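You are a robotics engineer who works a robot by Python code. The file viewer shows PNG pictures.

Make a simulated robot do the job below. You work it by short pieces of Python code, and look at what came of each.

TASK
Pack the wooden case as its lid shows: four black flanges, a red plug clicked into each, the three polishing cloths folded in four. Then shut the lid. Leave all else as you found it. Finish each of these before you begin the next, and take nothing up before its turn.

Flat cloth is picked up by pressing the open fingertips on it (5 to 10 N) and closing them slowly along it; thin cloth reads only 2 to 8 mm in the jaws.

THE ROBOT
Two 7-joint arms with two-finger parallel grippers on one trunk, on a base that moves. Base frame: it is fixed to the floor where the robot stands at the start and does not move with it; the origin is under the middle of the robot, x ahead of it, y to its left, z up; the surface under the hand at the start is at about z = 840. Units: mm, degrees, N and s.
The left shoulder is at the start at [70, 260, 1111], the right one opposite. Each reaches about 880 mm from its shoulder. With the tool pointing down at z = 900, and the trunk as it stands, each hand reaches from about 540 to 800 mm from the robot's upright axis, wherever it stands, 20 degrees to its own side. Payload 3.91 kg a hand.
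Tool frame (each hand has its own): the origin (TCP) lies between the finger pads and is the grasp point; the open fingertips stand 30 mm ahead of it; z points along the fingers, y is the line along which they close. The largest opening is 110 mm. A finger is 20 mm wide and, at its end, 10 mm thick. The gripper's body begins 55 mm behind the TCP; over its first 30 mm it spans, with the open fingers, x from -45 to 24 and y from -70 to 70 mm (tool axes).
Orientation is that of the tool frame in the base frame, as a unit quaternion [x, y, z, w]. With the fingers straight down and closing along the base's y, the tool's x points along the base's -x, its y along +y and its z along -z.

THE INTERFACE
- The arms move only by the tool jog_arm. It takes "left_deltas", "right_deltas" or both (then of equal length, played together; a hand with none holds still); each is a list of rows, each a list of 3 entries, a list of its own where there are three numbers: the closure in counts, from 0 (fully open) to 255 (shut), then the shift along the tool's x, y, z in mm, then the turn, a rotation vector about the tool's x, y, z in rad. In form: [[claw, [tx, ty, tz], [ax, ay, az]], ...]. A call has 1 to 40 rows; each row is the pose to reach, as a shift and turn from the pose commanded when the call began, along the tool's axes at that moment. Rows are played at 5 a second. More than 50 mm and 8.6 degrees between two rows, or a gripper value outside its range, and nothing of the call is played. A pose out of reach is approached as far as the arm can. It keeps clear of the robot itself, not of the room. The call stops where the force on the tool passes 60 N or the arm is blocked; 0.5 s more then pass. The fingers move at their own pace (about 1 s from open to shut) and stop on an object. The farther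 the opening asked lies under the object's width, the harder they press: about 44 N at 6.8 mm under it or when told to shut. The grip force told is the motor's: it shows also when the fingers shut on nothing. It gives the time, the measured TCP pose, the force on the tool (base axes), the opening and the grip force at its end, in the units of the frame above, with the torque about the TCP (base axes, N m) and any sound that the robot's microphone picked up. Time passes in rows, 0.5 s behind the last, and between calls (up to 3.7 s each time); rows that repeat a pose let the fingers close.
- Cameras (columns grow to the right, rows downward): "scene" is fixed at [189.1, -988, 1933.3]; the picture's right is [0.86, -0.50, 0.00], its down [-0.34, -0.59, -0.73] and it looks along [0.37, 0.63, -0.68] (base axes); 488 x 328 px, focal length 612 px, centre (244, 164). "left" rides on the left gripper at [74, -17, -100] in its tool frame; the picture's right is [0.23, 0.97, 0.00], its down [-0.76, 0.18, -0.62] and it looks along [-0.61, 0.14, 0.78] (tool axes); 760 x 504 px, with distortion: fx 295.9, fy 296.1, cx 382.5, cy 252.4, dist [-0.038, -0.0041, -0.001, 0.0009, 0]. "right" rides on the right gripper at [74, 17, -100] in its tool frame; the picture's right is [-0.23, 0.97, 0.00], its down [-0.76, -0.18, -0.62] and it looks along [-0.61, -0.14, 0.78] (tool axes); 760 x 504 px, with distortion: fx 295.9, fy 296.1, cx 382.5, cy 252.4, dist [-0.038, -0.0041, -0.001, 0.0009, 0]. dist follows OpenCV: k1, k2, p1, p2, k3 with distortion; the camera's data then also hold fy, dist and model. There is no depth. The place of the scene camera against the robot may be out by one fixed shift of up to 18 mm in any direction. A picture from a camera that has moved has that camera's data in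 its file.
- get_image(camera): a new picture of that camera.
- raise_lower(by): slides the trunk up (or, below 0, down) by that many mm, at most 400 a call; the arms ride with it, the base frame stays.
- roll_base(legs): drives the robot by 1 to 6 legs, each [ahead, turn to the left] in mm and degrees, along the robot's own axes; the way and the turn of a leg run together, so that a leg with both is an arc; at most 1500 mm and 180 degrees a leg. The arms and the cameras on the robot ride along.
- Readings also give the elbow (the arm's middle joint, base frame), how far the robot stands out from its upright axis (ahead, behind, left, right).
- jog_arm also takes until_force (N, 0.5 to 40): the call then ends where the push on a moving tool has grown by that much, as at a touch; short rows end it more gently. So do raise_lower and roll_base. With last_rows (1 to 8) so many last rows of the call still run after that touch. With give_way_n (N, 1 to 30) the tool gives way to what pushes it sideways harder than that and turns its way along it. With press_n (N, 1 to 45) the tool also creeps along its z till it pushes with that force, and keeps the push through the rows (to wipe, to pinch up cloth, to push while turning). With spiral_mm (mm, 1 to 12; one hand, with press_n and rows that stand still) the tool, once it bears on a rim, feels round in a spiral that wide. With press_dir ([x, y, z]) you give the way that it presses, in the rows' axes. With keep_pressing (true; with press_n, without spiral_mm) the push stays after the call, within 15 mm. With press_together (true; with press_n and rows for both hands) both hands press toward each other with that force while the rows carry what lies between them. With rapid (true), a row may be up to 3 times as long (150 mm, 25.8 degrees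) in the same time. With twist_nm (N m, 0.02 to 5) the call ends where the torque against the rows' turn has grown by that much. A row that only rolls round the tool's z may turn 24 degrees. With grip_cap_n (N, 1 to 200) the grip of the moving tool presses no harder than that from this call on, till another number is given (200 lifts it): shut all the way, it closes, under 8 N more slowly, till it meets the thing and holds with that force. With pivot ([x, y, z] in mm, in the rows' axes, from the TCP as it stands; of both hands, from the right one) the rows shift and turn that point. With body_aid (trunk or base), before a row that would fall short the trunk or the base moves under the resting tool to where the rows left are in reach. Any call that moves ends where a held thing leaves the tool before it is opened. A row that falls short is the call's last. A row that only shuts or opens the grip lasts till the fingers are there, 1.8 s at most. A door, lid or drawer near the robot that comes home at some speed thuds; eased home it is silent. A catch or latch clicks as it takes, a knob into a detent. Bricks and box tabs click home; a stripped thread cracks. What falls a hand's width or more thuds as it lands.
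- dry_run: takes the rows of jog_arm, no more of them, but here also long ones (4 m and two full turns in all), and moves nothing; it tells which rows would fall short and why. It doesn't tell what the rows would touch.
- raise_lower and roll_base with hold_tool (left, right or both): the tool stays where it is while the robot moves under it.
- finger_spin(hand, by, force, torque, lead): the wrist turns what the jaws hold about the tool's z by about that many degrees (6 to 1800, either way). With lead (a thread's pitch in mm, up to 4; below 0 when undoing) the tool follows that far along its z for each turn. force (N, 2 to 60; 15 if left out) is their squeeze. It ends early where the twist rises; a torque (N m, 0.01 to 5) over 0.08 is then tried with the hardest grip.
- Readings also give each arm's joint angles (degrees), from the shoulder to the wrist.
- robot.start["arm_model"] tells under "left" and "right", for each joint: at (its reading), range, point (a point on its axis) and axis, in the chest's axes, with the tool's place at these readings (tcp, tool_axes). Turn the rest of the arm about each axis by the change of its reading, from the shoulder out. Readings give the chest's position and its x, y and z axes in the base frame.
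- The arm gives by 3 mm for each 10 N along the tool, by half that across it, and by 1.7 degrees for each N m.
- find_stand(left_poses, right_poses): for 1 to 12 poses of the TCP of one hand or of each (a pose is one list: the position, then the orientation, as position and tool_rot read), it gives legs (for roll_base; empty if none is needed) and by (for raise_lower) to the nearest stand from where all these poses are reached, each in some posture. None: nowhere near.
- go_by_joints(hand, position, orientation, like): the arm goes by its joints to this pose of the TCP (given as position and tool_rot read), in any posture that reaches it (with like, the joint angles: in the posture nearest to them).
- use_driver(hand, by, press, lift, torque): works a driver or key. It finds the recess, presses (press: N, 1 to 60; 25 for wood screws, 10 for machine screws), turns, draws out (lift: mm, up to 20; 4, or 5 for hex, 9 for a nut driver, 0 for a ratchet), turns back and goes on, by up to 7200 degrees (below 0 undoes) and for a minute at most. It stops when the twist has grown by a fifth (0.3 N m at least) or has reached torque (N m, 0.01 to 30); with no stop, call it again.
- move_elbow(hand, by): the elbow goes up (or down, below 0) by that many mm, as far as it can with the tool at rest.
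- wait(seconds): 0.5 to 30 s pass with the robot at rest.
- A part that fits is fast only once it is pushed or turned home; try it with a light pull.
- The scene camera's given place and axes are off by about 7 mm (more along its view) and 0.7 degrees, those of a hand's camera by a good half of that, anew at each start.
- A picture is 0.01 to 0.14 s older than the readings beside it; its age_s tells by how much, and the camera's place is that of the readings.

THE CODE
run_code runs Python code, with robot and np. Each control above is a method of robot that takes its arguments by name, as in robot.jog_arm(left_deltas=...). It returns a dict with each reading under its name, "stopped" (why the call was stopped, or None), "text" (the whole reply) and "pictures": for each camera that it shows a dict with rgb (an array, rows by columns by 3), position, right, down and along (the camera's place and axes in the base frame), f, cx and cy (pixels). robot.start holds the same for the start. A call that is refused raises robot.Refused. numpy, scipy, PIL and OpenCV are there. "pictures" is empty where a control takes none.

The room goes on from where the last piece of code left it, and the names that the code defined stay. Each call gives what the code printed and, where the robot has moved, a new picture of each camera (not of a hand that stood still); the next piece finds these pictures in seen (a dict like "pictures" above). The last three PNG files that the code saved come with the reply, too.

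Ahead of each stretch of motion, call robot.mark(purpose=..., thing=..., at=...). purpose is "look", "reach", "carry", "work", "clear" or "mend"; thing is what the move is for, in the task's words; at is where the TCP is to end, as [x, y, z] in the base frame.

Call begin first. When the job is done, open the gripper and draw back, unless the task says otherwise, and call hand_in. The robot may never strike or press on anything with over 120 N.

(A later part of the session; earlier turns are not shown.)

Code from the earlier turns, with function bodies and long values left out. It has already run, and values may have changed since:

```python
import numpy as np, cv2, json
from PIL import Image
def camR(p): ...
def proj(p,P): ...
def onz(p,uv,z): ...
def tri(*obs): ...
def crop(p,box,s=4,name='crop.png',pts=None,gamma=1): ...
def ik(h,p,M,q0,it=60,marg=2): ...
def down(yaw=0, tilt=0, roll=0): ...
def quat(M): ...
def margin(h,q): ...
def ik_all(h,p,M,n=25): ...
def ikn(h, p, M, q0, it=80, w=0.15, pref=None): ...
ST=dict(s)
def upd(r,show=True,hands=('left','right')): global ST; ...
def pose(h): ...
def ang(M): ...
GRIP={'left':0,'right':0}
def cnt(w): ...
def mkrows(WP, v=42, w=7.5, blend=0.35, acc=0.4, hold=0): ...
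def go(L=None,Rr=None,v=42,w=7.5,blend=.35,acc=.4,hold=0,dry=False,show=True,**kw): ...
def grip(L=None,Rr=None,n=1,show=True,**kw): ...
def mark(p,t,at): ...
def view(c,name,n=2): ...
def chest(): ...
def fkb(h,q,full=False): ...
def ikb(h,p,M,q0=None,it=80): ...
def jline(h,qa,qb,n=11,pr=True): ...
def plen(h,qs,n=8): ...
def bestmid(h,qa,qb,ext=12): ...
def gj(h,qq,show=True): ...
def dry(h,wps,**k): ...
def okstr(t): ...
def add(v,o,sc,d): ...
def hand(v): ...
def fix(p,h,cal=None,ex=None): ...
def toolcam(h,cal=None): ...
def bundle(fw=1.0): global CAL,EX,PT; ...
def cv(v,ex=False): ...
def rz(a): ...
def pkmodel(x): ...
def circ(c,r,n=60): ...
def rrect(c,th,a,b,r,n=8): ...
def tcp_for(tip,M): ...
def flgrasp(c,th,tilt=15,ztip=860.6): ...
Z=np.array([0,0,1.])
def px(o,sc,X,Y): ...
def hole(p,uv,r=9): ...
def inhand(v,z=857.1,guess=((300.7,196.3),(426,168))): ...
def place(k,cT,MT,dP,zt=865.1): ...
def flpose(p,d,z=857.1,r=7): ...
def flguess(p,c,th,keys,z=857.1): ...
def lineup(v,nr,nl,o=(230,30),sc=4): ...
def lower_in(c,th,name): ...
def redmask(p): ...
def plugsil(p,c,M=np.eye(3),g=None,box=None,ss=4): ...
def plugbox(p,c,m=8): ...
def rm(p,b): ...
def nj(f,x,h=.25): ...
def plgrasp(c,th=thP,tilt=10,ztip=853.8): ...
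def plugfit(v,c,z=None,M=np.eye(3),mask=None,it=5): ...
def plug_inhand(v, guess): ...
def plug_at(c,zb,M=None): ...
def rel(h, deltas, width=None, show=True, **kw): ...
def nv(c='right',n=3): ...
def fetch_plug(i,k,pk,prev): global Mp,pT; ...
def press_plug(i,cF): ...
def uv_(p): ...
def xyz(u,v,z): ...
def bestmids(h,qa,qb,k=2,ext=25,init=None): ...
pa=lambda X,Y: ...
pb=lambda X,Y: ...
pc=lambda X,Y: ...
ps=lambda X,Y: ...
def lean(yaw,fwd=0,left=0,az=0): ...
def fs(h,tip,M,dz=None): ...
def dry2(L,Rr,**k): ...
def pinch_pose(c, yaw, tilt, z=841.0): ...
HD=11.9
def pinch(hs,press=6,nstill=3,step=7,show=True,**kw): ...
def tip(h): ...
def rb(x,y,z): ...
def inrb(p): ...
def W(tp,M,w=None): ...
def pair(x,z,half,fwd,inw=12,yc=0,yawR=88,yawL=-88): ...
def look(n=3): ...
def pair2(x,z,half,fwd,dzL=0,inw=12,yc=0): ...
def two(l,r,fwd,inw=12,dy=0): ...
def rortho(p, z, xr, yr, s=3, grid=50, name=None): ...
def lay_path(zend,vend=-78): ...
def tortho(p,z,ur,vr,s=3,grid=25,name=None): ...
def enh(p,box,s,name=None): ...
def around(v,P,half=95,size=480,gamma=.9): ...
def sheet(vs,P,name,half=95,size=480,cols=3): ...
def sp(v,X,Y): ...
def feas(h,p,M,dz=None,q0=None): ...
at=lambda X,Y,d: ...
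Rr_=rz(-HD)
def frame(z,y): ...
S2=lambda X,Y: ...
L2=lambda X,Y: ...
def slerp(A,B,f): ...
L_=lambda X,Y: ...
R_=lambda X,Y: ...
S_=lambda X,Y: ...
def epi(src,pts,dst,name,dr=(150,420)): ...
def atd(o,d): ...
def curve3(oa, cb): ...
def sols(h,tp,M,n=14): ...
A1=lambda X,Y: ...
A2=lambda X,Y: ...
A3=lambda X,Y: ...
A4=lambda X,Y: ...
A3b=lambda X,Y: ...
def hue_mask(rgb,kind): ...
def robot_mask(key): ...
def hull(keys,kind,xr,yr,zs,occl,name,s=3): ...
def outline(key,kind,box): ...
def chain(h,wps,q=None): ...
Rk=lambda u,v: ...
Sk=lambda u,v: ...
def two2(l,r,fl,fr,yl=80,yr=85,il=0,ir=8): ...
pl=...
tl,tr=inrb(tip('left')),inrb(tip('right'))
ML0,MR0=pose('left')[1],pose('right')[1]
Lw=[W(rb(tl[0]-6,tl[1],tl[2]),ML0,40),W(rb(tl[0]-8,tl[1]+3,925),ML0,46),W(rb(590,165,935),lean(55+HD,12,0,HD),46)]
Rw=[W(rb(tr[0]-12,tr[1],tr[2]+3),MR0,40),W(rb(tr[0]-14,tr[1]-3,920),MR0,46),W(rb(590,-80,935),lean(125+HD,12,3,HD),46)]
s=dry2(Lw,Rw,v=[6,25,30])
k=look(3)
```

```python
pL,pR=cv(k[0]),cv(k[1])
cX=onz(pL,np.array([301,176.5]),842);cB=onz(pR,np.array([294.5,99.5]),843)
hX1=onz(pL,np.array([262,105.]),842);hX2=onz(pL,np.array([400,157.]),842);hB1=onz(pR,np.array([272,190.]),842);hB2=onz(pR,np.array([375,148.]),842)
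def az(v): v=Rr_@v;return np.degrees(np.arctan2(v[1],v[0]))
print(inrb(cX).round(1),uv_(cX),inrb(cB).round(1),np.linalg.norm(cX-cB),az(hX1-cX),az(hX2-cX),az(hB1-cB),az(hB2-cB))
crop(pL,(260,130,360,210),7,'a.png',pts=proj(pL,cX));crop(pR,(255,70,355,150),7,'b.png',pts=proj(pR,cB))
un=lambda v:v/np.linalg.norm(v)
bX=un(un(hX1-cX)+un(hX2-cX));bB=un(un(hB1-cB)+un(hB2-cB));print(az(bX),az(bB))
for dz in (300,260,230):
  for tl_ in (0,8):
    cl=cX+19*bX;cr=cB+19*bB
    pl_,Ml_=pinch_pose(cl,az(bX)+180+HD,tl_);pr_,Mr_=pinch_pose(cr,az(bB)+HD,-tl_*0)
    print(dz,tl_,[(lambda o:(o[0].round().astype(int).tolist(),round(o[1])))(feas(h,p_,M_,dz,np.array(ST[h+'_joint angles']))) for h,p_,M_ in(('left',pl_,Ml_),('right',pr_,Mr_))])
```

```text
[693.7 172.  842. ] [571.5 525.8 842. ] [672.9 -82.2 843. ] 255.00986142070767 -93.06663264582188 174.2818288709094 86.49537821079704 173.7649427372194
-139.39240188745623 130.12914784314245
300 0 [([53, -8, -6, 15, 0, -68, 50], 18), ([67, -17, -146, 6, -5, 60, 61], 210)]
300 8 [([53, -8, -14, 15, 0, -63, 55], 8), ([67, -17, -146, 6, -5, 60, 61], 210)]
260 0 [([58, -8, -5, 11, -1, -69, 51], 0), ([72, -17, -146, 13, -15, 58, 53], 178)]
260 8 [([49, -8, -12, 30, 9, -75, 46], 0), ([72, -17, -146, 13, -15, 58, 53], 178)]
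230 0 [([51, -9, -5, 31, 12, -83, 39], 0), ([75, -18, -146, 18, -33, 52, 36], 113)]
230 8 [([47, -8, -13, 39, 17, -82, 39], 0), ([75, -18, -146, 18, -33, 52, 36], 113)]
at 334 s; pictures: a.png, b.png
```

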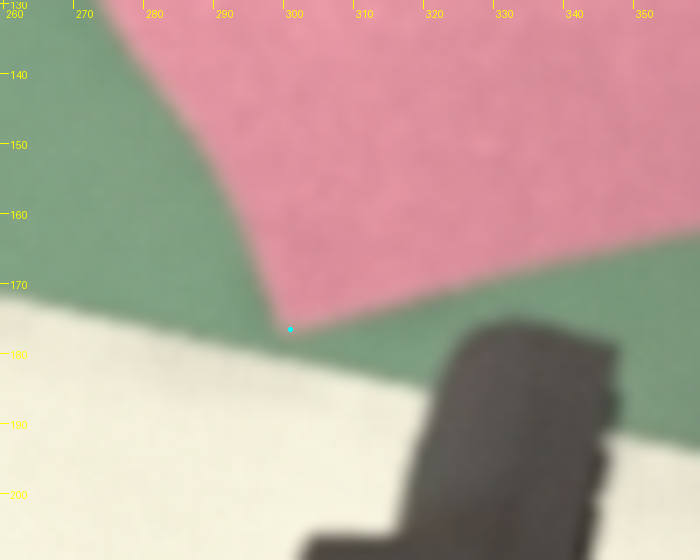

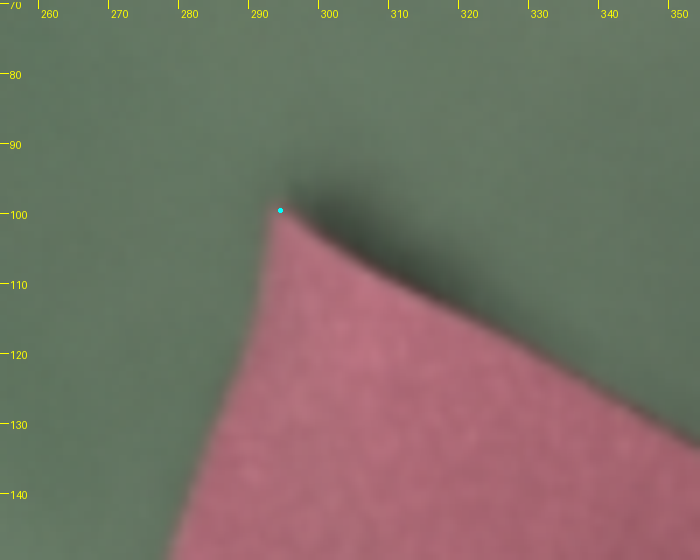

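```python
cl=cX+19*bX;cr=onz(pR,np.array([294.5,99.5]),846)+19*bB
for dz in (260,235):
  for yw in (130,-50):
    pr_,Mr_=pinch_pose(cr,yw+HD,0);print(dz,yw,fs('right',pr_+30*Mr_[:,2],Mr_,dz),fs('right',pr_+30*Mr_[:,2]+70*Z,Mr_,dz),'|',fs('right',rb(610,-137,1115),lean(yw+HD,50,8,HD),dz),fs('right',rb(480,-137,953),lean(yw+HD,28,8,HD),dz))
  for yw in (41,-139):
    pl_,Ml_=pinch_pose(cl,yw+HD,0);print(dz,yw,fs('left',pl_+30*Ml_[:,2],Ml_,dz),fs('left',pl_+30*Ml_[:,2]+70*Z,Ml_,dz),'|',fs('left',rb(610,77,1115),lean(yw+HD,50,-8,HD),dz),fs('left',rb(480,77,953),lean(yw+HD,28,-8,HD),dz))
```

```text
260 130 short 2 m 13 [55, -10, -11, 31, -40, -86, -76] | m 17 [22, -6, -8, 120, -20, -92, -106] m 16 [2, -7, -8, 122, -17, -96, -109]
260 -50 short 2 m  8 [49, -15, -13, 41, 15, -92, 55] | m 23 [25, 5, -26, 120, 19, -92, 57] m 19 [6, 7, -29, 122, 21, -96, 58]
260 41 m  9 [58, -8, -5, 11, -1, -69, 51] m 15 [49, -8, -8, 42, 15, -92, 38] | m 23 [32, 9, -41, 116, 16, -92, 67] m 19 [13, 8, -42, 118, 18, -96, 66]
260 -139 m  9 [58, -8, -5, 11, -1, -69, -129] m 20 [56, -3, -6, 30, -43, -85, -90] | m 23 [27, 0, -23, 116, -26, -92, -92] m 19 [6, -3, -20, 118, -25, -96, -97]
235 130 m 11 [54, -12, -13, 24, -19, -78, -94] m 12 [55, -11, -7, 35, -45, -91, -72] | m 17 [24, -6, -10, 121, -12, -96, -111] m 14 [4, -6, -11, 125, -9, -101, -113]
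235 -50 m  8 [51, -15, -11, 29, 4, -81, 64] m  8 [49, -15, -15, 45, 19, -96, 52] | m 19 [28, 5, -26, 121, 18, -96, 58] m 14 [9, 7, -29, 125, 20, -101, 60]
235 41 m 15 [51, -8, -5, 30, 6, -82, 44] m 15 [49, -8, -10, 47, 17, -97, 36] | m 19 [34, 7, -39, 118, 14, -96, 66] m 14 [14, 8, -41, 121, 16, -101, 67]
235 -139 m 19 [54, -4, -9, 25, -23, -78, -108] m 20 [56, -3, -2, 34, -49, -90, -86] | m 19 [29, -2, -22, 117, -20, -96, -100] m 14 [8, -4, -22, 121, -18, -101, -103]
at 334 s; pictures: none, as the robot has not moved
```

```python
yL,yR=az(bX)+180,az(bB)
Ml_,Mr_=down(yL+HD),down(yR+HD)
Lw=[W(np.r_[cl[:2],928],Ml_,46)];Rw=[W(np.r_[cr[:2],928],Mr_,46)]
print(dry2(Lw,Rw,v=30));print(chain('left',Lw),chain('right',Rw))
qa=np.array(ST['right_joint angles'])
for q0 in ([55,-5,-50,33,-10,-75,-100],[60,5,-90,33,-60,-20,0],[58,0,-75,33,-70,-40,-30]):
    qb,e=ikn('right',chest()[1].T@(Rw[0][0]-chest()[0]),chest()[1].T@Mr_,np.array(q0,float),80,w=0);print(qb.round(),round(e,1))
    print('   ',[inrb((lambda o:o[0]+30*o[1][:,2])(fkb('right',qa+f*(qb-qa)))).round().tolist() for f in np.linspace(0,1,5)])
```

```text
[6] every row is in reach
['[49, -7, -6, 38, 1, -88, 49] e0'] ['[77, -17, -146, 20, -41, 48, 28] e69']
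[ 50. -12. -11.  35. -16. -86. -98.] 0.0
    [[590.0, -80.0, 935.0], [686.0, 81.0, 1035.0], [767.0, 79.0, 1108.0], [776.0, -13.0, 1057.0], [659.0, -69.0, 928.0]]
[  77.  -17. -146.   20.  -41.   48.   28.] 69.2
    [[590.0, -80.0, 935.0], [599.0, -77.0, 909.0], [612.0, -66.0, 901.0], [629.0, -44.0, 911.0], [643.0, -9.0, 939.0]]
[ 66. -12. -24.   4. -41. -64. -72.] 0.0
    [[590.0, -80.0, 935.0], [720.0, 19.0, 1036.0], [796.0, -1.0, 1088.0], [783.0, -61.0, 1035.0], [659.0, -69.0, 928.0]]
at 334 s; pictures: scene
```

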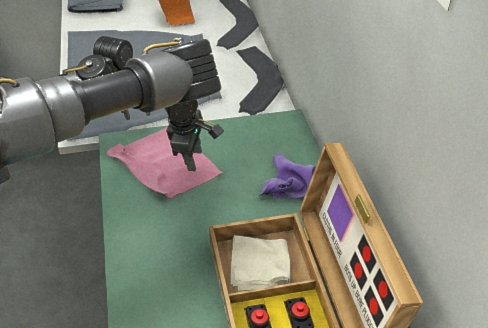

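```python
mark('reach','pink polishing cloth',tcp_for(np.r_[cr[:2],841],Mr_))
go(L=Lw,Rr=Rw,v=30)
k=look(3)
pL,pR=cv(k[0]),cv(k[1])
sheet([k[0]],cX,'a.png',half=50,size=500,cols=1);sheet([k[1]],cB,'b.png',half=50,size=500,cols=1)
print(inrb(ST['right_elbow']),inrb(ST['left_elbow']))
print(dry2([W(np.r_[cl[:2],913],Ml_,46)],[W(np.r_[cr[:2],913],Mr_,46)],v=8))
```

```text
t 337.1 stopped: None ["left joints allow a turn about the tool's z of: [260.0, -160.0]", "right joints allow a turn about the tool's z of: [240.0, -100.0]"] chest [65.4, 7.0, 1410.7]
  left [698.1, 304.4, 957.5] ypr [52.3, -0.2, 0.1] F [0.1, -0.1, 0.4] T [0.0, 0.01, 0.01] w 45.1 g 0.2 q [53, -11, -5, 31, 26, -84, 26]
  right [725.0, 76.1, 957.8] ypr [142.0, 0.1, -0.2] F [0.5, -0.3, 0.5] T [0.04, 0.06, 0.0] w 45.6 g 0.0 q [66, -12, -23, 5, -41, -64, -72]
['L231', 'R232', 'S233']
[ 417.07 -171.92 1286.  ] [ 383.69  187.74 1209.  ]
[5] every row is in reach
at 337 s; pictures: scene, right, left, a.png, b.png
```

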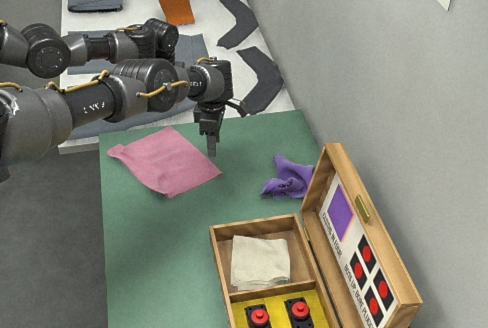

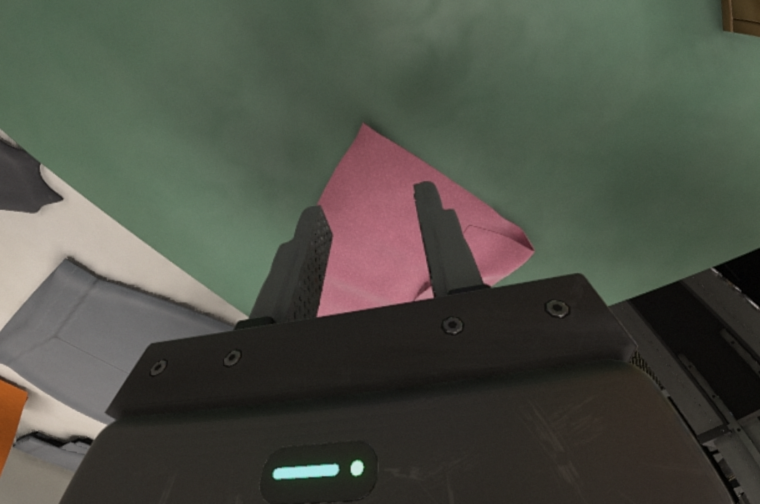

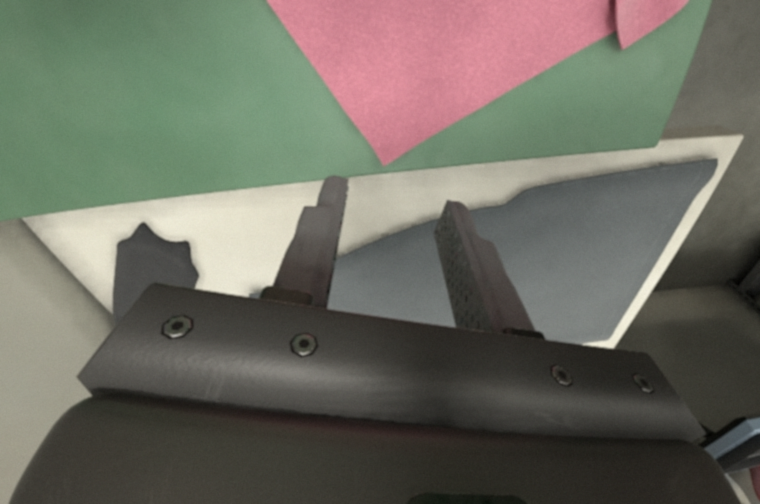

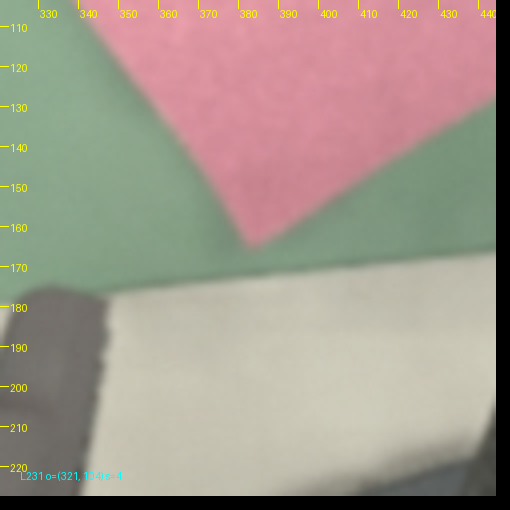

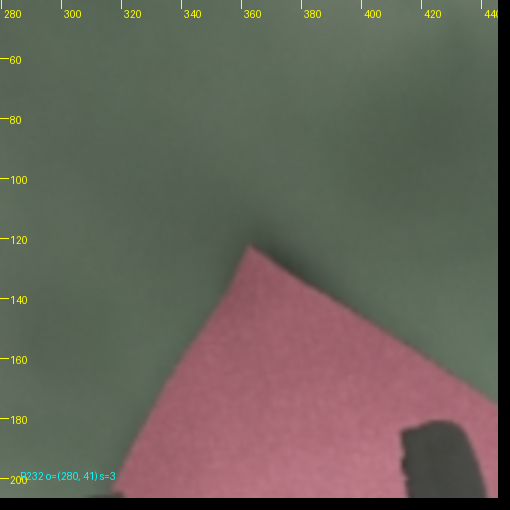

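```python
cX2,r1=tri((cv('L228'),np.array([301,176.5])),(pL,np.array([383.5,165.5])));cB2,r2=tri((cv('R229'),np.array([294.5,99.])),(pR,np.array([362.3,122.3])))
print(inrb(cX2).round(1),r1,inrb(cB2).round(1),r2)
print((pose('left')[1].T@(cX2-tip('left'))).round(1),(pose('right')[1].T@(cB2-tip('right'))).round(1))
upd(robot.raise_lower(by=-81))
print(tip('left'),tip('right'))
```

```text
[692.3 170.6 843.4] [0.4, 0.4] [673.4 -82.7 841.2] [0.4, 0.4]
[-16.2   0.1  84. ] [19.7 -1.1 86.6]
t 338.6 stopped: None [] chest [64.6, 6.5, 1328.8]
  left [697.2, 303.5, 877.5] ypr [52.3, -0.1, 0.1] F [-0.2, -0.1, 0.4] T [-0.01, -0.01, 0.01] w 45.1 g 0.0 q [52, -10, -5, 32, 26, -85, 26]
  right [724.9, 75.3, 877.8] ypr [142.0, -0.1, -0.3] F [0.3, 0.1, 0.5] T [-0.02, 0.05, -0.01] w 45.6 g 0.0 q [66, -12, -24, 5, -42, -64, -70]
[697.15 303.47 847.5 ] [725.05  75.37 847.8 ]
at 339 s; pictures: scene, right, left
```

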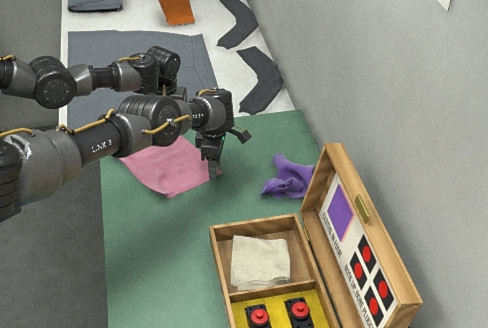

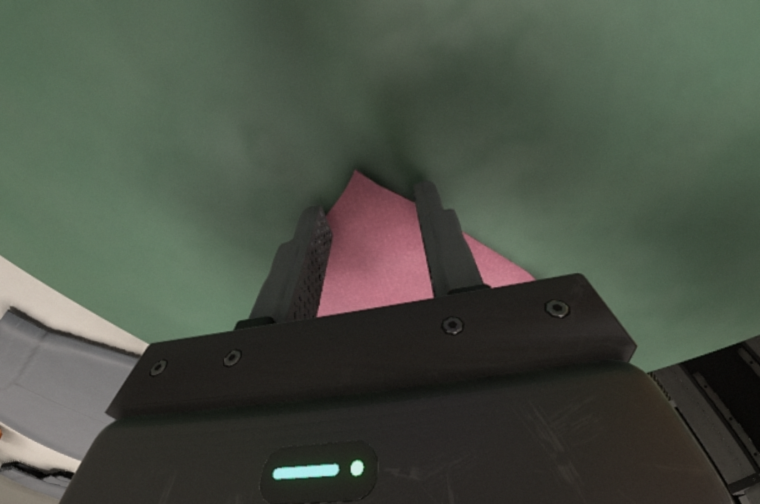

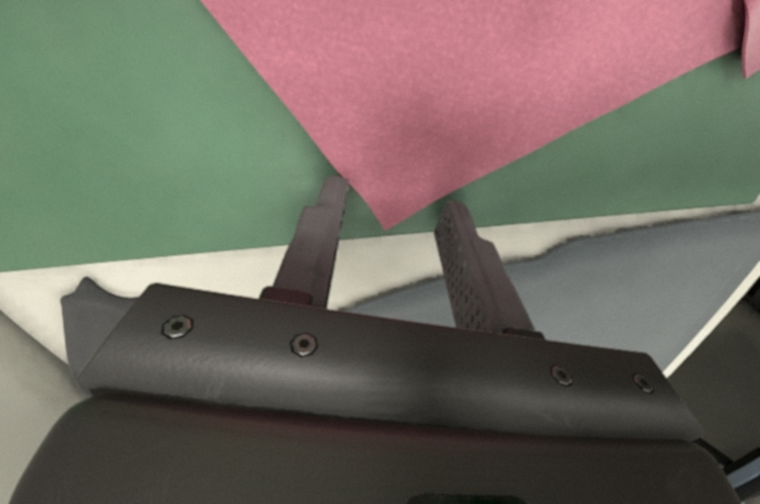

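```python
mark('work','pink polishing cloth',pose('right')[0]-7*Z)
pinch(['left','right'],6,4)
k=look(2)
sheet(k[:2],cX,'a.png',half=50,size=500,cols=2);sheet([k[1],k[2]],cB,'b.png',half=50,size=500,cols=2)
print(tip('left'),tip('right'))
```

```text
t 343.0 stopped: None ["left joints allow a turn about the tool's z of: [260.0, -160.0]", "right joints allow a turn about the tool's z of: [250.0, -90.0]"] chest [63.9, 6.2, 1328.8]
  left [697.4, 301.7, 871.3] ypr [52.2, -0.4, -0.3] F [1.4, -3.8, 4.7] T [-0.16, -0.02, 0.03] w 1.9 g 43.9 q [52, -11, -4, 30, 24, -83, 27]
  right [725.1, 77.4, 871.7] ypr [142.2, 0.4, -0.7] F [-0.2, 3.2, 7.0] T [0.14, 0.06, -0.01] w 2.4 g 43.5 q [64, -12, -21, 6, -38, -65, -75]
['L234', 'R235', 'S236']
[697.4  301.43 841.3 ] [725.18  77.82 841.7 ]
at 343 s; pictures: scene, right, left, a.png, b.png
```

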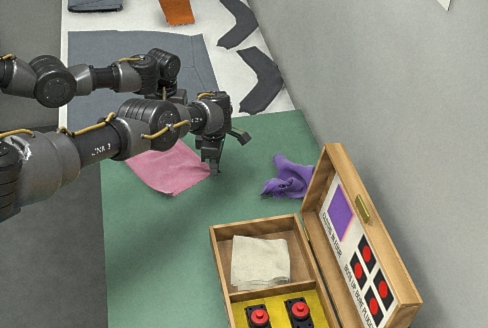

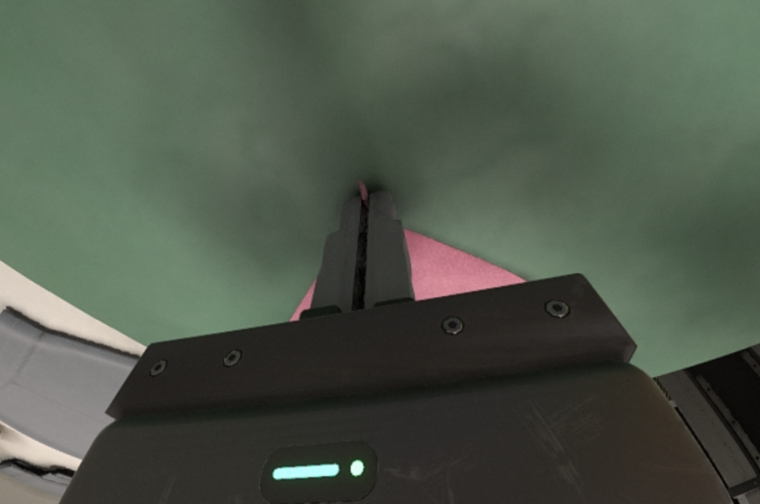

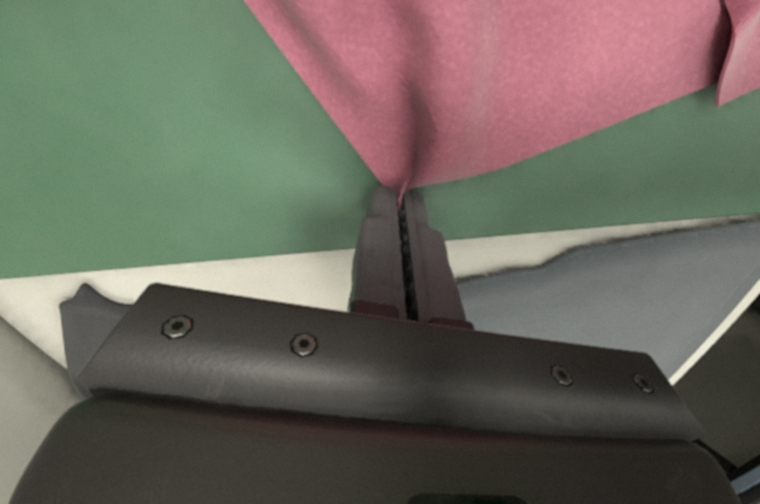

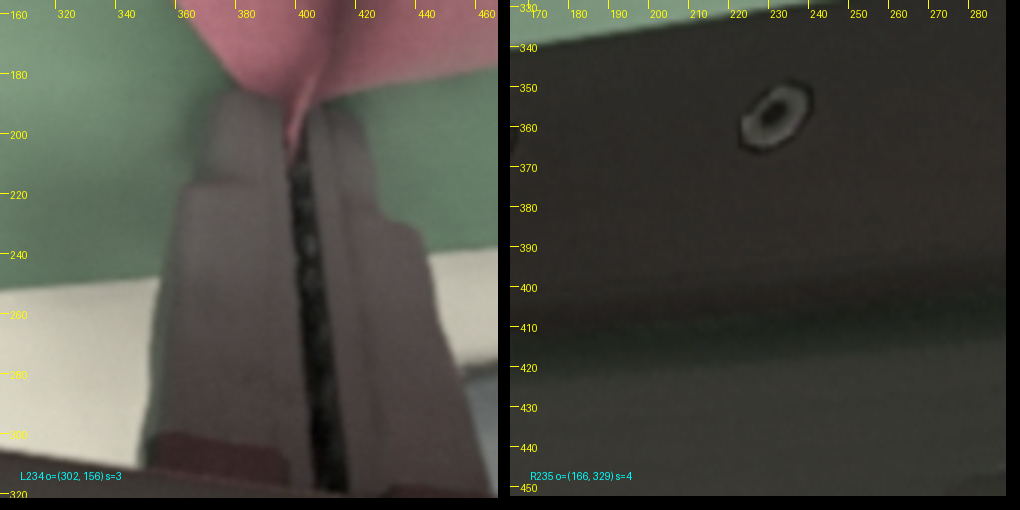

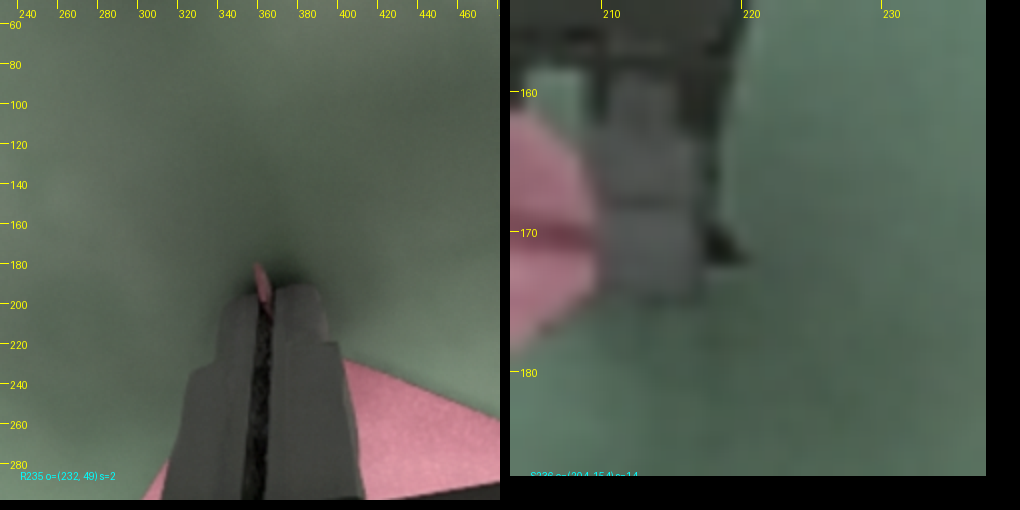

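```python
mark('carry','pink polishing cloth',pose('right')[0]+80*Z)
upd(robot.raise_lower(by=80))
def pr2(x,z,half,fwd,yc=-45,yl=45,yr=130,inw=6,dzL=0,dxL=0): return W(rb(x+dxL,yc+half,z+dzL),lean(yl+HD,fwd,-inw,HD)),W(rb(x,yc-half,z),lean(yr+HD,fwd,inw,HD))
pl=[pr2(650,1010,108,22,yc=10),pr2(655,1118,108,45)]
Lw=[a for a,b in pl];Rw=[b for a,b in pl];print(dry2(Lw,Rw,v=32))
pl2=pl+[pr2(660,1092,109,45),pr2(570,1022,109,36),pr2(480,953,109,28),pr2(522,942,109,22),pr2(575,903,109,14),pr2(605,868,109,8)]
print(dry2([a for a,b in pl2],[b for a,b in pl2],v=32))
```

```text
t 344.7 stopped: None [] chest [66.0, 6.8, 1409.5]
  left [698.2, 301.6, 947.3] ypr [52.2, -0.6, -0.1] F [0.6, -3.9, 0.4] T [-0.17, 0.0, 0.01] w 1.9 g 43.9 q [52, -10, -4, 30, 22, -83, 29]
  right [725.0, 77.4, 947.1] ypr [141.8, 0.3, -0.4] F [0.0, 4.1, 0.4] T [0.12, 0.09, -0.02] w 2.4 g 44.0 q [64, -12, -22, 7, -37, -65, -75]
[10] every row is in reach
[23] every row is in reach
at 345 s; pictures: scene, right, left
```

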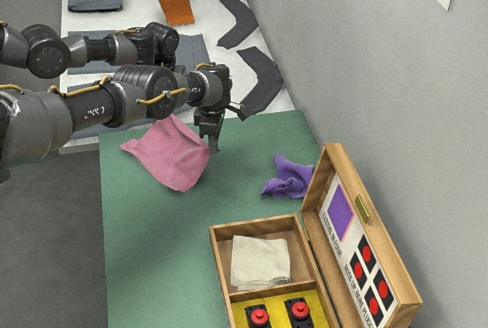

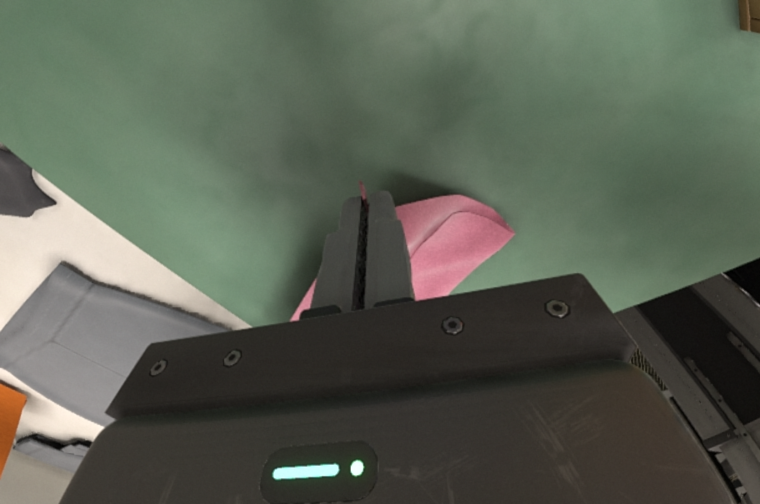

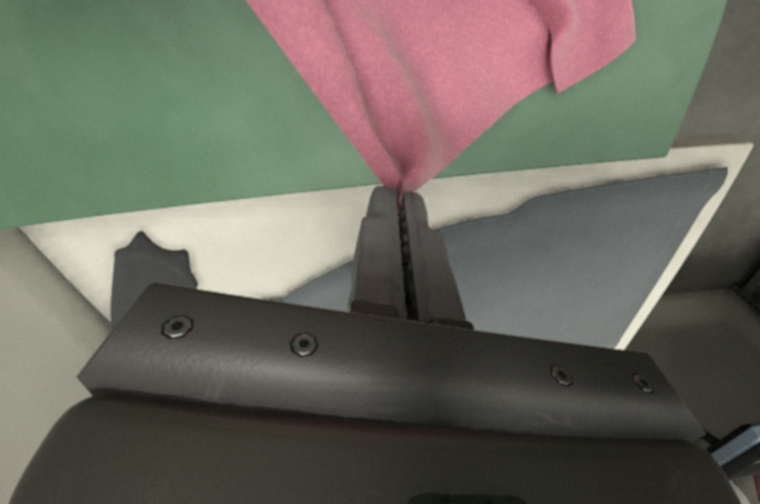

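```python
mark('carry','pink polishing cloth',Rw[-1][0])
go(L=Lw,Rr=Rw,v=32,hold=2)
k=look(1)
sheet(k,rb(655,-45,1000),'a.png',half=190,size=500)
print(inrb(ST['right_elbow']))
```

```text
t 347.4 stopped: None ["left joints allow a turn about the tool's z of: [320.0, -160.0]", "right joints allow a turn about the tool's z of: [170.0, -210.0]"] chest [65.2, 6.3, 1409.6]
  left [671.1, 202.9, 1138.6] ypr [63.9, 27.1, -38.0] F [-0.3, -0.5, 0.3] T [0.01, 0.07, 0.02] w 1.9 g 44.1 q [36, 1, -45, 100, 48, -88, 41]
  right [718.0, -16.1, 1140.8] ypr [135.9, -23.7, -39.8] F [0.0, 0.8, -1.1] T [-0.04, -0.05, -0.06] w 2.4 g 43.9 q [67, 29, -66, 103, -74, -55, 9]
['L237', 'R238', 'S239']
[ 390.82 -418.11 1284.  ]
at 349 s; pictures: scene, right, left, a.png
```

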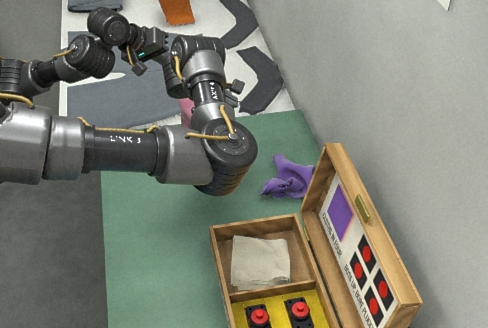

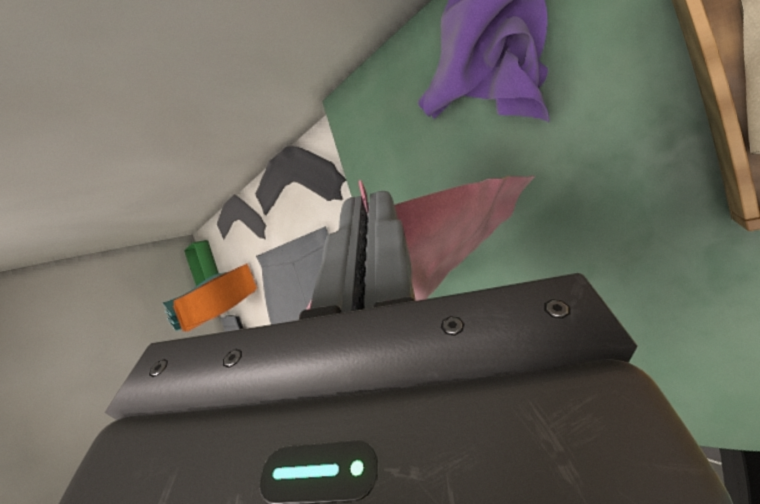

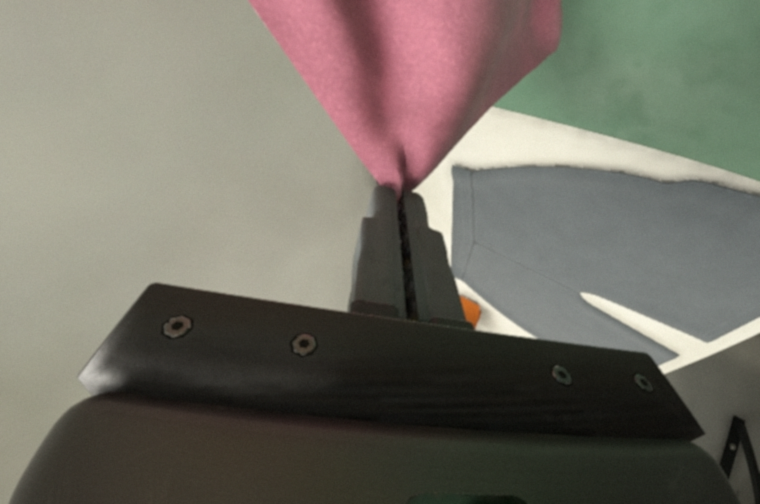

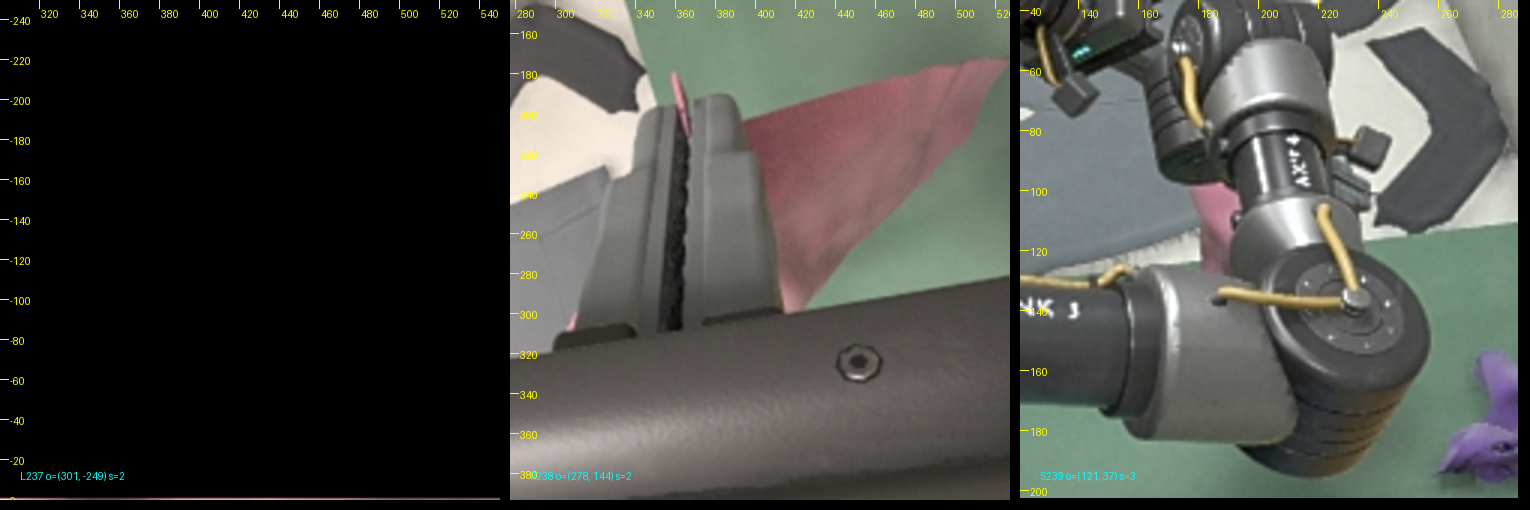

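```python
pl=[pr2(668,1085,109,45),pr2(572,1022,109,36),pr2(480,953,109,28)]
Lw=[a for a,b in pl];Rw=[b for a,b in pl];s=dry2(Lw,Rw,v=[18,26,26]);print(s)
assert 'every row' in s
mark('work','pink polishing cloth',Rw[-1][0])
go(L=Lw,Rr=Rw,v=[18,26,26])
k=look(3)
ims=[rortho(cv(q),843,(440,720),(-220,130),1.4,50) for q in k];o=Image.new('RGB',(ims[0].width*3+20,ims[0].height))
for i,im in enumerate(ims): o.paste(im,(i*(im.width+10),0))
o.save('a.png')
```

```text
[14] every row is in reach
t 352.1 stopped: None ["left joints allow a turn about the tool's z of: [310.0, -130.0]", "right joints allow a turn about the tool's z of: [150.0, -220.0]"] chest [65.2, 6.5, 1409.3]
  left [507.6, 168.5, 978.9] ypr [58.9, 15.5, -24.7] F [0.1, -0.4, 0.5] T [-0.01, 0.05, -0.01] w 1.9 g 43.7 q [22, 11, -64, 109, 60, -92, 50]
  right [554.0, -51.1, 979.2] ypr [140.5, -13.3, -25.6] F [0.3, 0.6, -0.6] T [-0.01, -0.02, 0.01] w 2.4 g 44.9 q [57, 32, -86, 115, -71, -57, 28]
['L240', 'R241', 'S242']
at 352 s; pictures: scene, right, left, a.png
```

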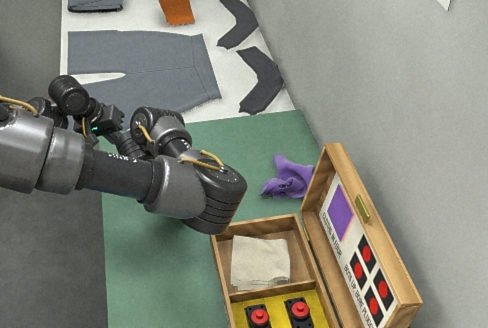

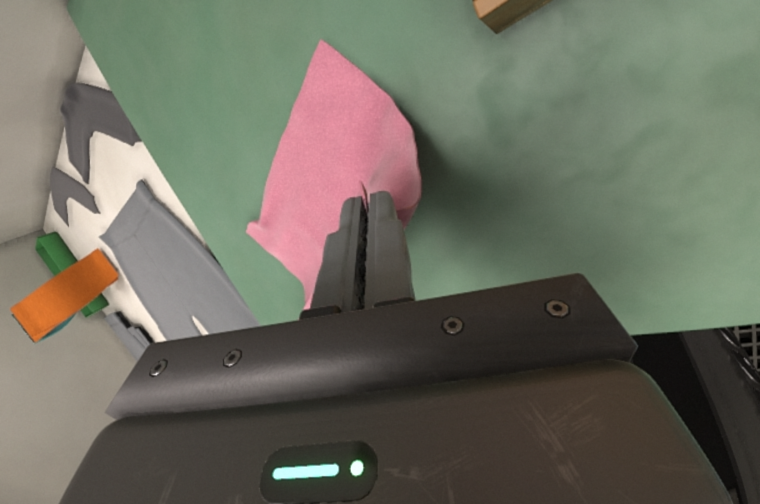

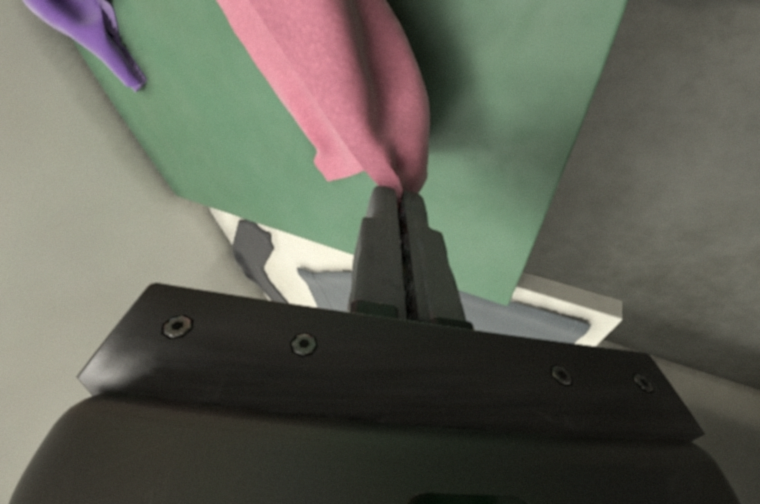

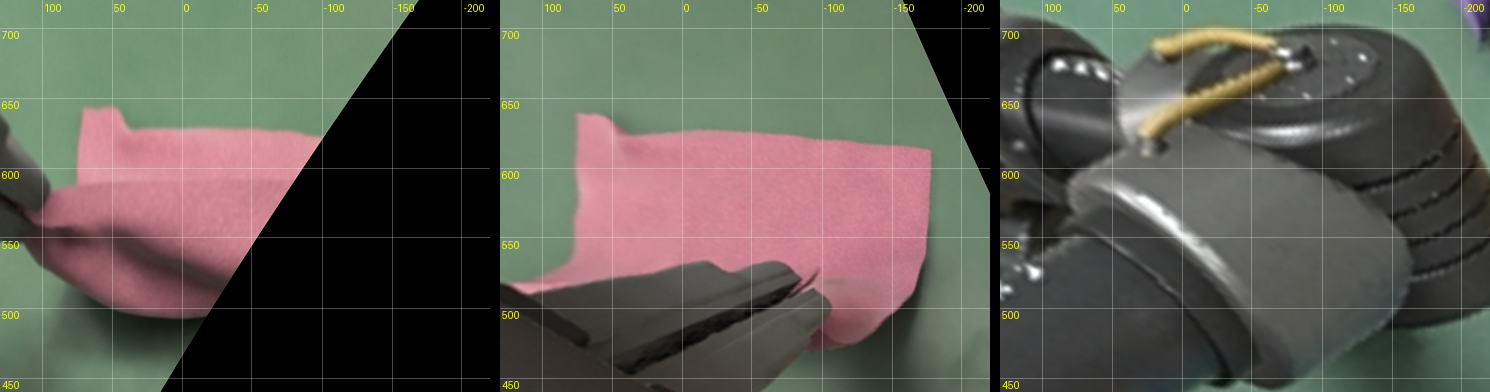

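```python
pl=[pr2(517,942,109,22,yc=-47,dxL=6),pr2(562,905,110,13,yc=-49,dxL=10,inw=4),pr2(583,868,110,4,yc=-50,dxL=12,inw=3)]
Lw=[a for a,b in pl];Rw=[b for a,b in pl];s=dry2(Lw,Rw,v=[20,20,14]);print(s)
assert 'every row' in s
mark('work','pink polishing cloth',Rw[-1][0])
go(L=Lw,Rr=Rw,v=[20,20,14])
k=look(3)
def tri3(k,z,xr,yr,s=1.4,name='a.png',f=None):
    f=f or rortho
    ims=[f(cv(q),z,xr,yr,s,25) for q in k];o=Image.new('RGB',(ims[0].width*len(k)+20,ims[0].height))
    for i,im in enumerate(ims): o.paste(im,(i*(im.width+10),0))
    o.save(name)
tri3(k[:2],848,(450,670),(-210,110),2.3)
```

```text
[12] every row is in reach
t 355.8 stopped: None ["left joints allow a turn about the tool's z of: [360.0, 0.0]", "right joints allow a turn about the tool's z of: [350.0, -200.0]"] chest [65.3, 6.6, 1409.3]
  left [632.8, 188.5, 898.0] ypr [56.6, 0.9, -4.9] F [0.0, -0.7, 0.4] T [-0.05, -0.02, 0.0] w 1.9 g 44.0 q [31, -13, -17, 58, 16, -86, 50]
  right [666.6, -31.2, 897.4] ypr [142.0, -0.6, -4.8] F [0.2, 0.7, 0.5] T [0.03, 0.01, 0.01] w 2.4 g 44.0 q [62, 15, -85, 57, -67, -21, -4]
['L243', 'R244', 'S245']
at 356 s; pictures: scene, right, left, a.png
```

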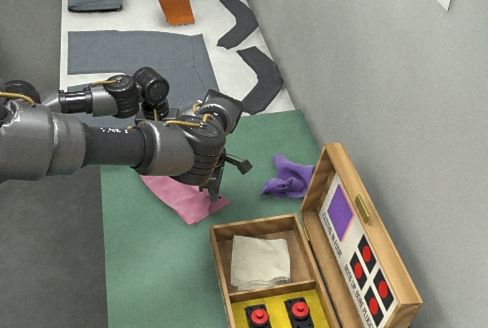

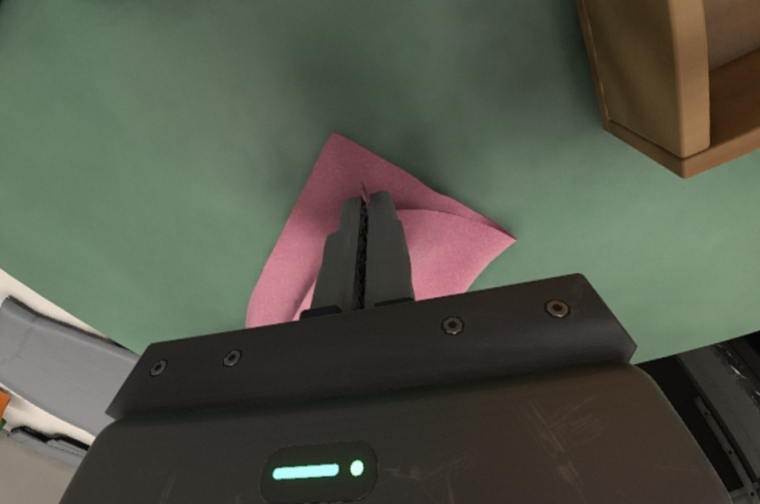

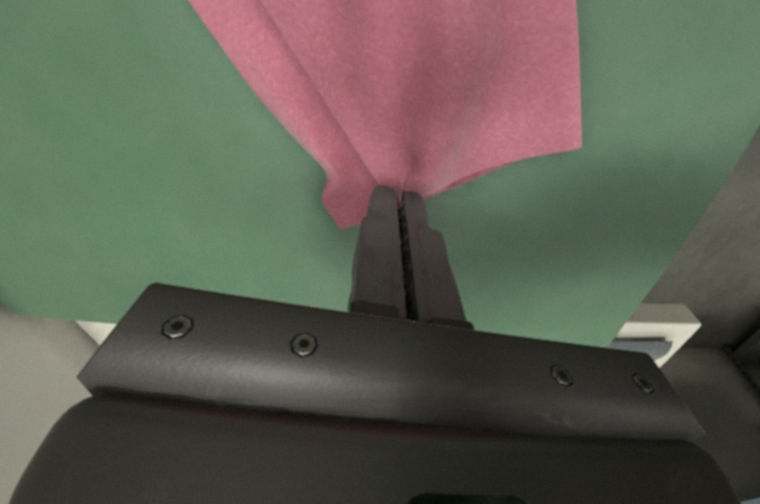

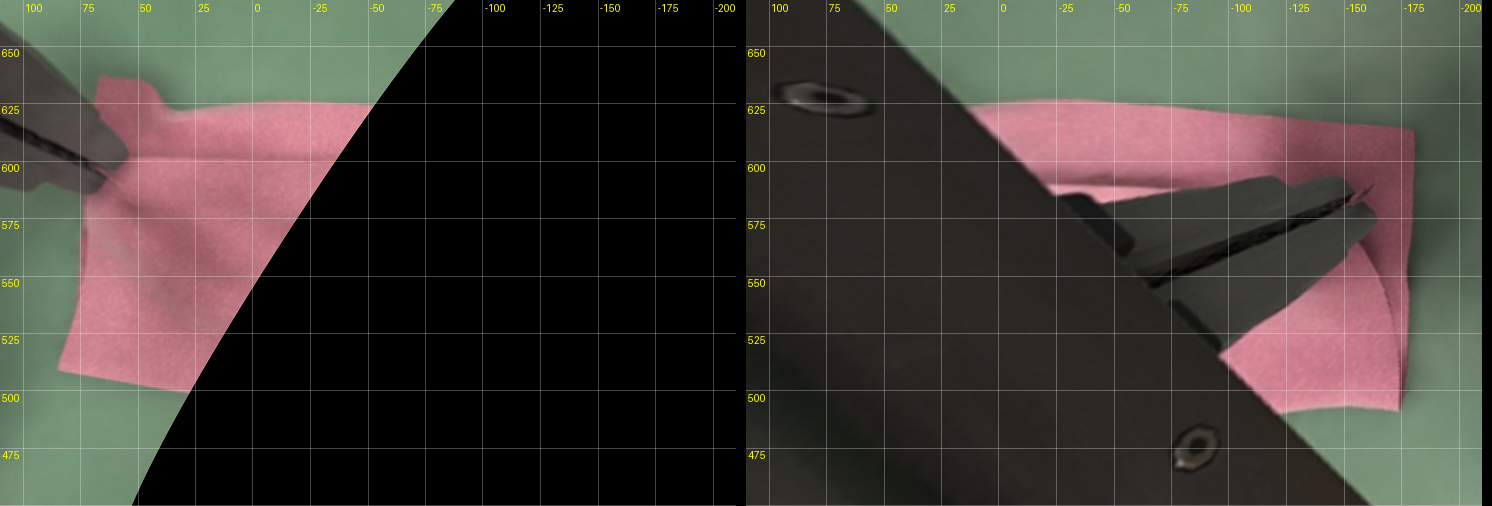

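```python
import inspect
print(GRIP, inrb(tip('left')), inrb(tip('right')))
```

```text
{'left': 255, 'right': 255} [594.97  59.17 868.11] [ 582.65 -159.9   867.51]
at 356 s; pictures: none, as the robot has not moved
```

```python
k=look()
tri3(k,843,(430,720),(-260,150),1.3,'a.png')
Image.fromarray(cv(k[0])['rgb']).save('b.png');Image.fromarray(cv(k[1])['rgb']).save('c.png')
```

```text
['L246', 'R247', 'S248']
at 356 s; pictures: a.png, b.png, c.png
```

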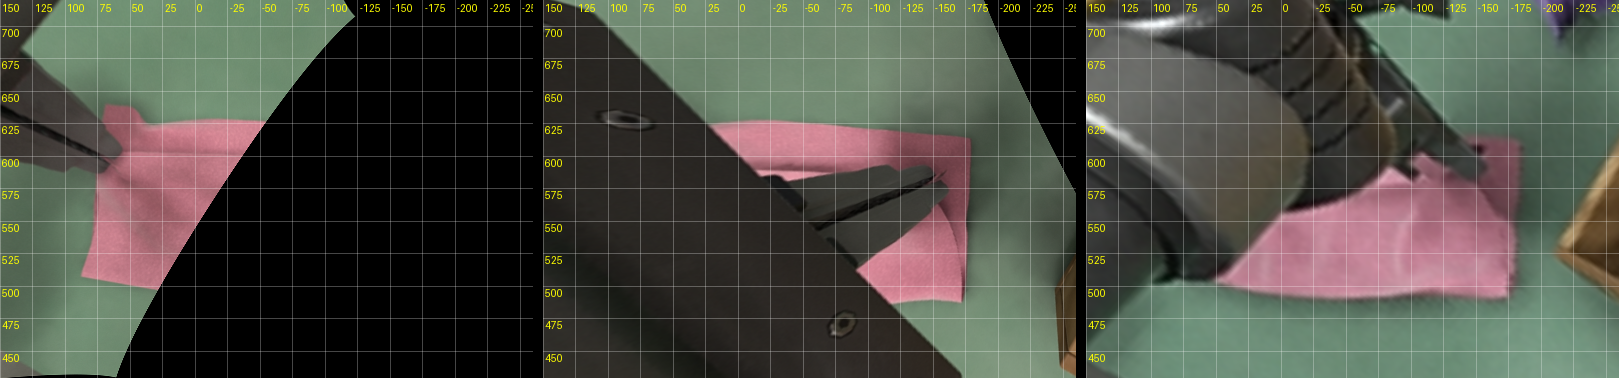

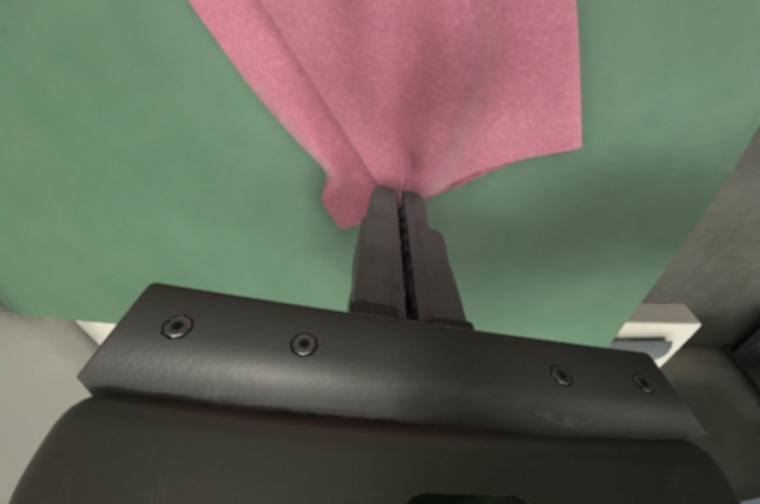

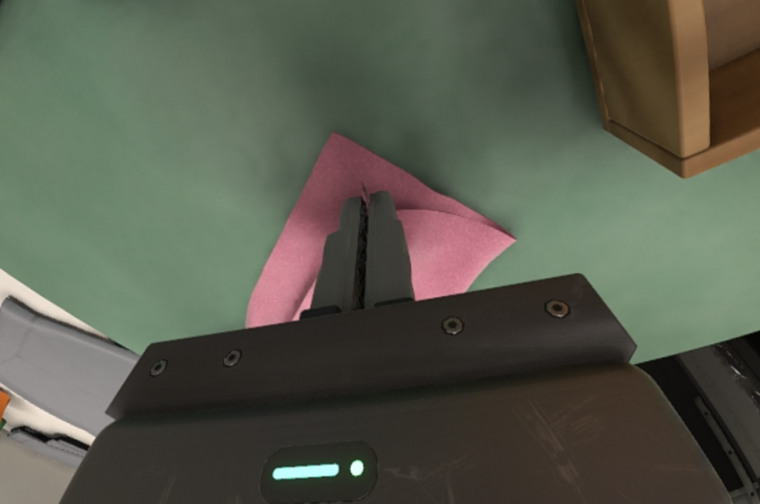

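```python
mark('clear','pink polishing cloth',pose('right')[0])
grip(L=46,Rr=46)
k=look()
tri3(k,843,(430,720),(-260,150),1.3,'a.png')
im=Image.new('RGB',(1520,504));im.paste(Image.fromarray(cv(k[0])['rgb']),(0,0));im.paste(Image.fromarray(cv(k[1])['rgb']),(760,0));im.save('b.png')
```

```text
t 356.8 stopped: None ["left joints allow a turn about the tool's z of: [360.0, 0.0]", "right joints allow a turn about the tool's z of: [350.0, -200.0]"] chest [65.2, 6.5, 1409.3]
  left [632.3, 189.0, 897.3] ypr [56.6, 0.9, -5.1] F [0.0, 0.1, 0.4] T [-0.03, 0.01, 0.0] w 46.4 g 0.0 q [31, -13, -17, 58, 16, -86, 50]
  right [667.3, -31.6, 897.9] ypr [142.0, -0.5, -4.9] F [0.0, 0.2, 0.4] T [-0.03, 0.02, -0.01] w 46.2 g 0.1 q [62, 15, -85, 57, -67, -21, -4]
['L249', 'R250', 'S251']
at 357 s; pictures: scene, right, left, a.png, b.png
```

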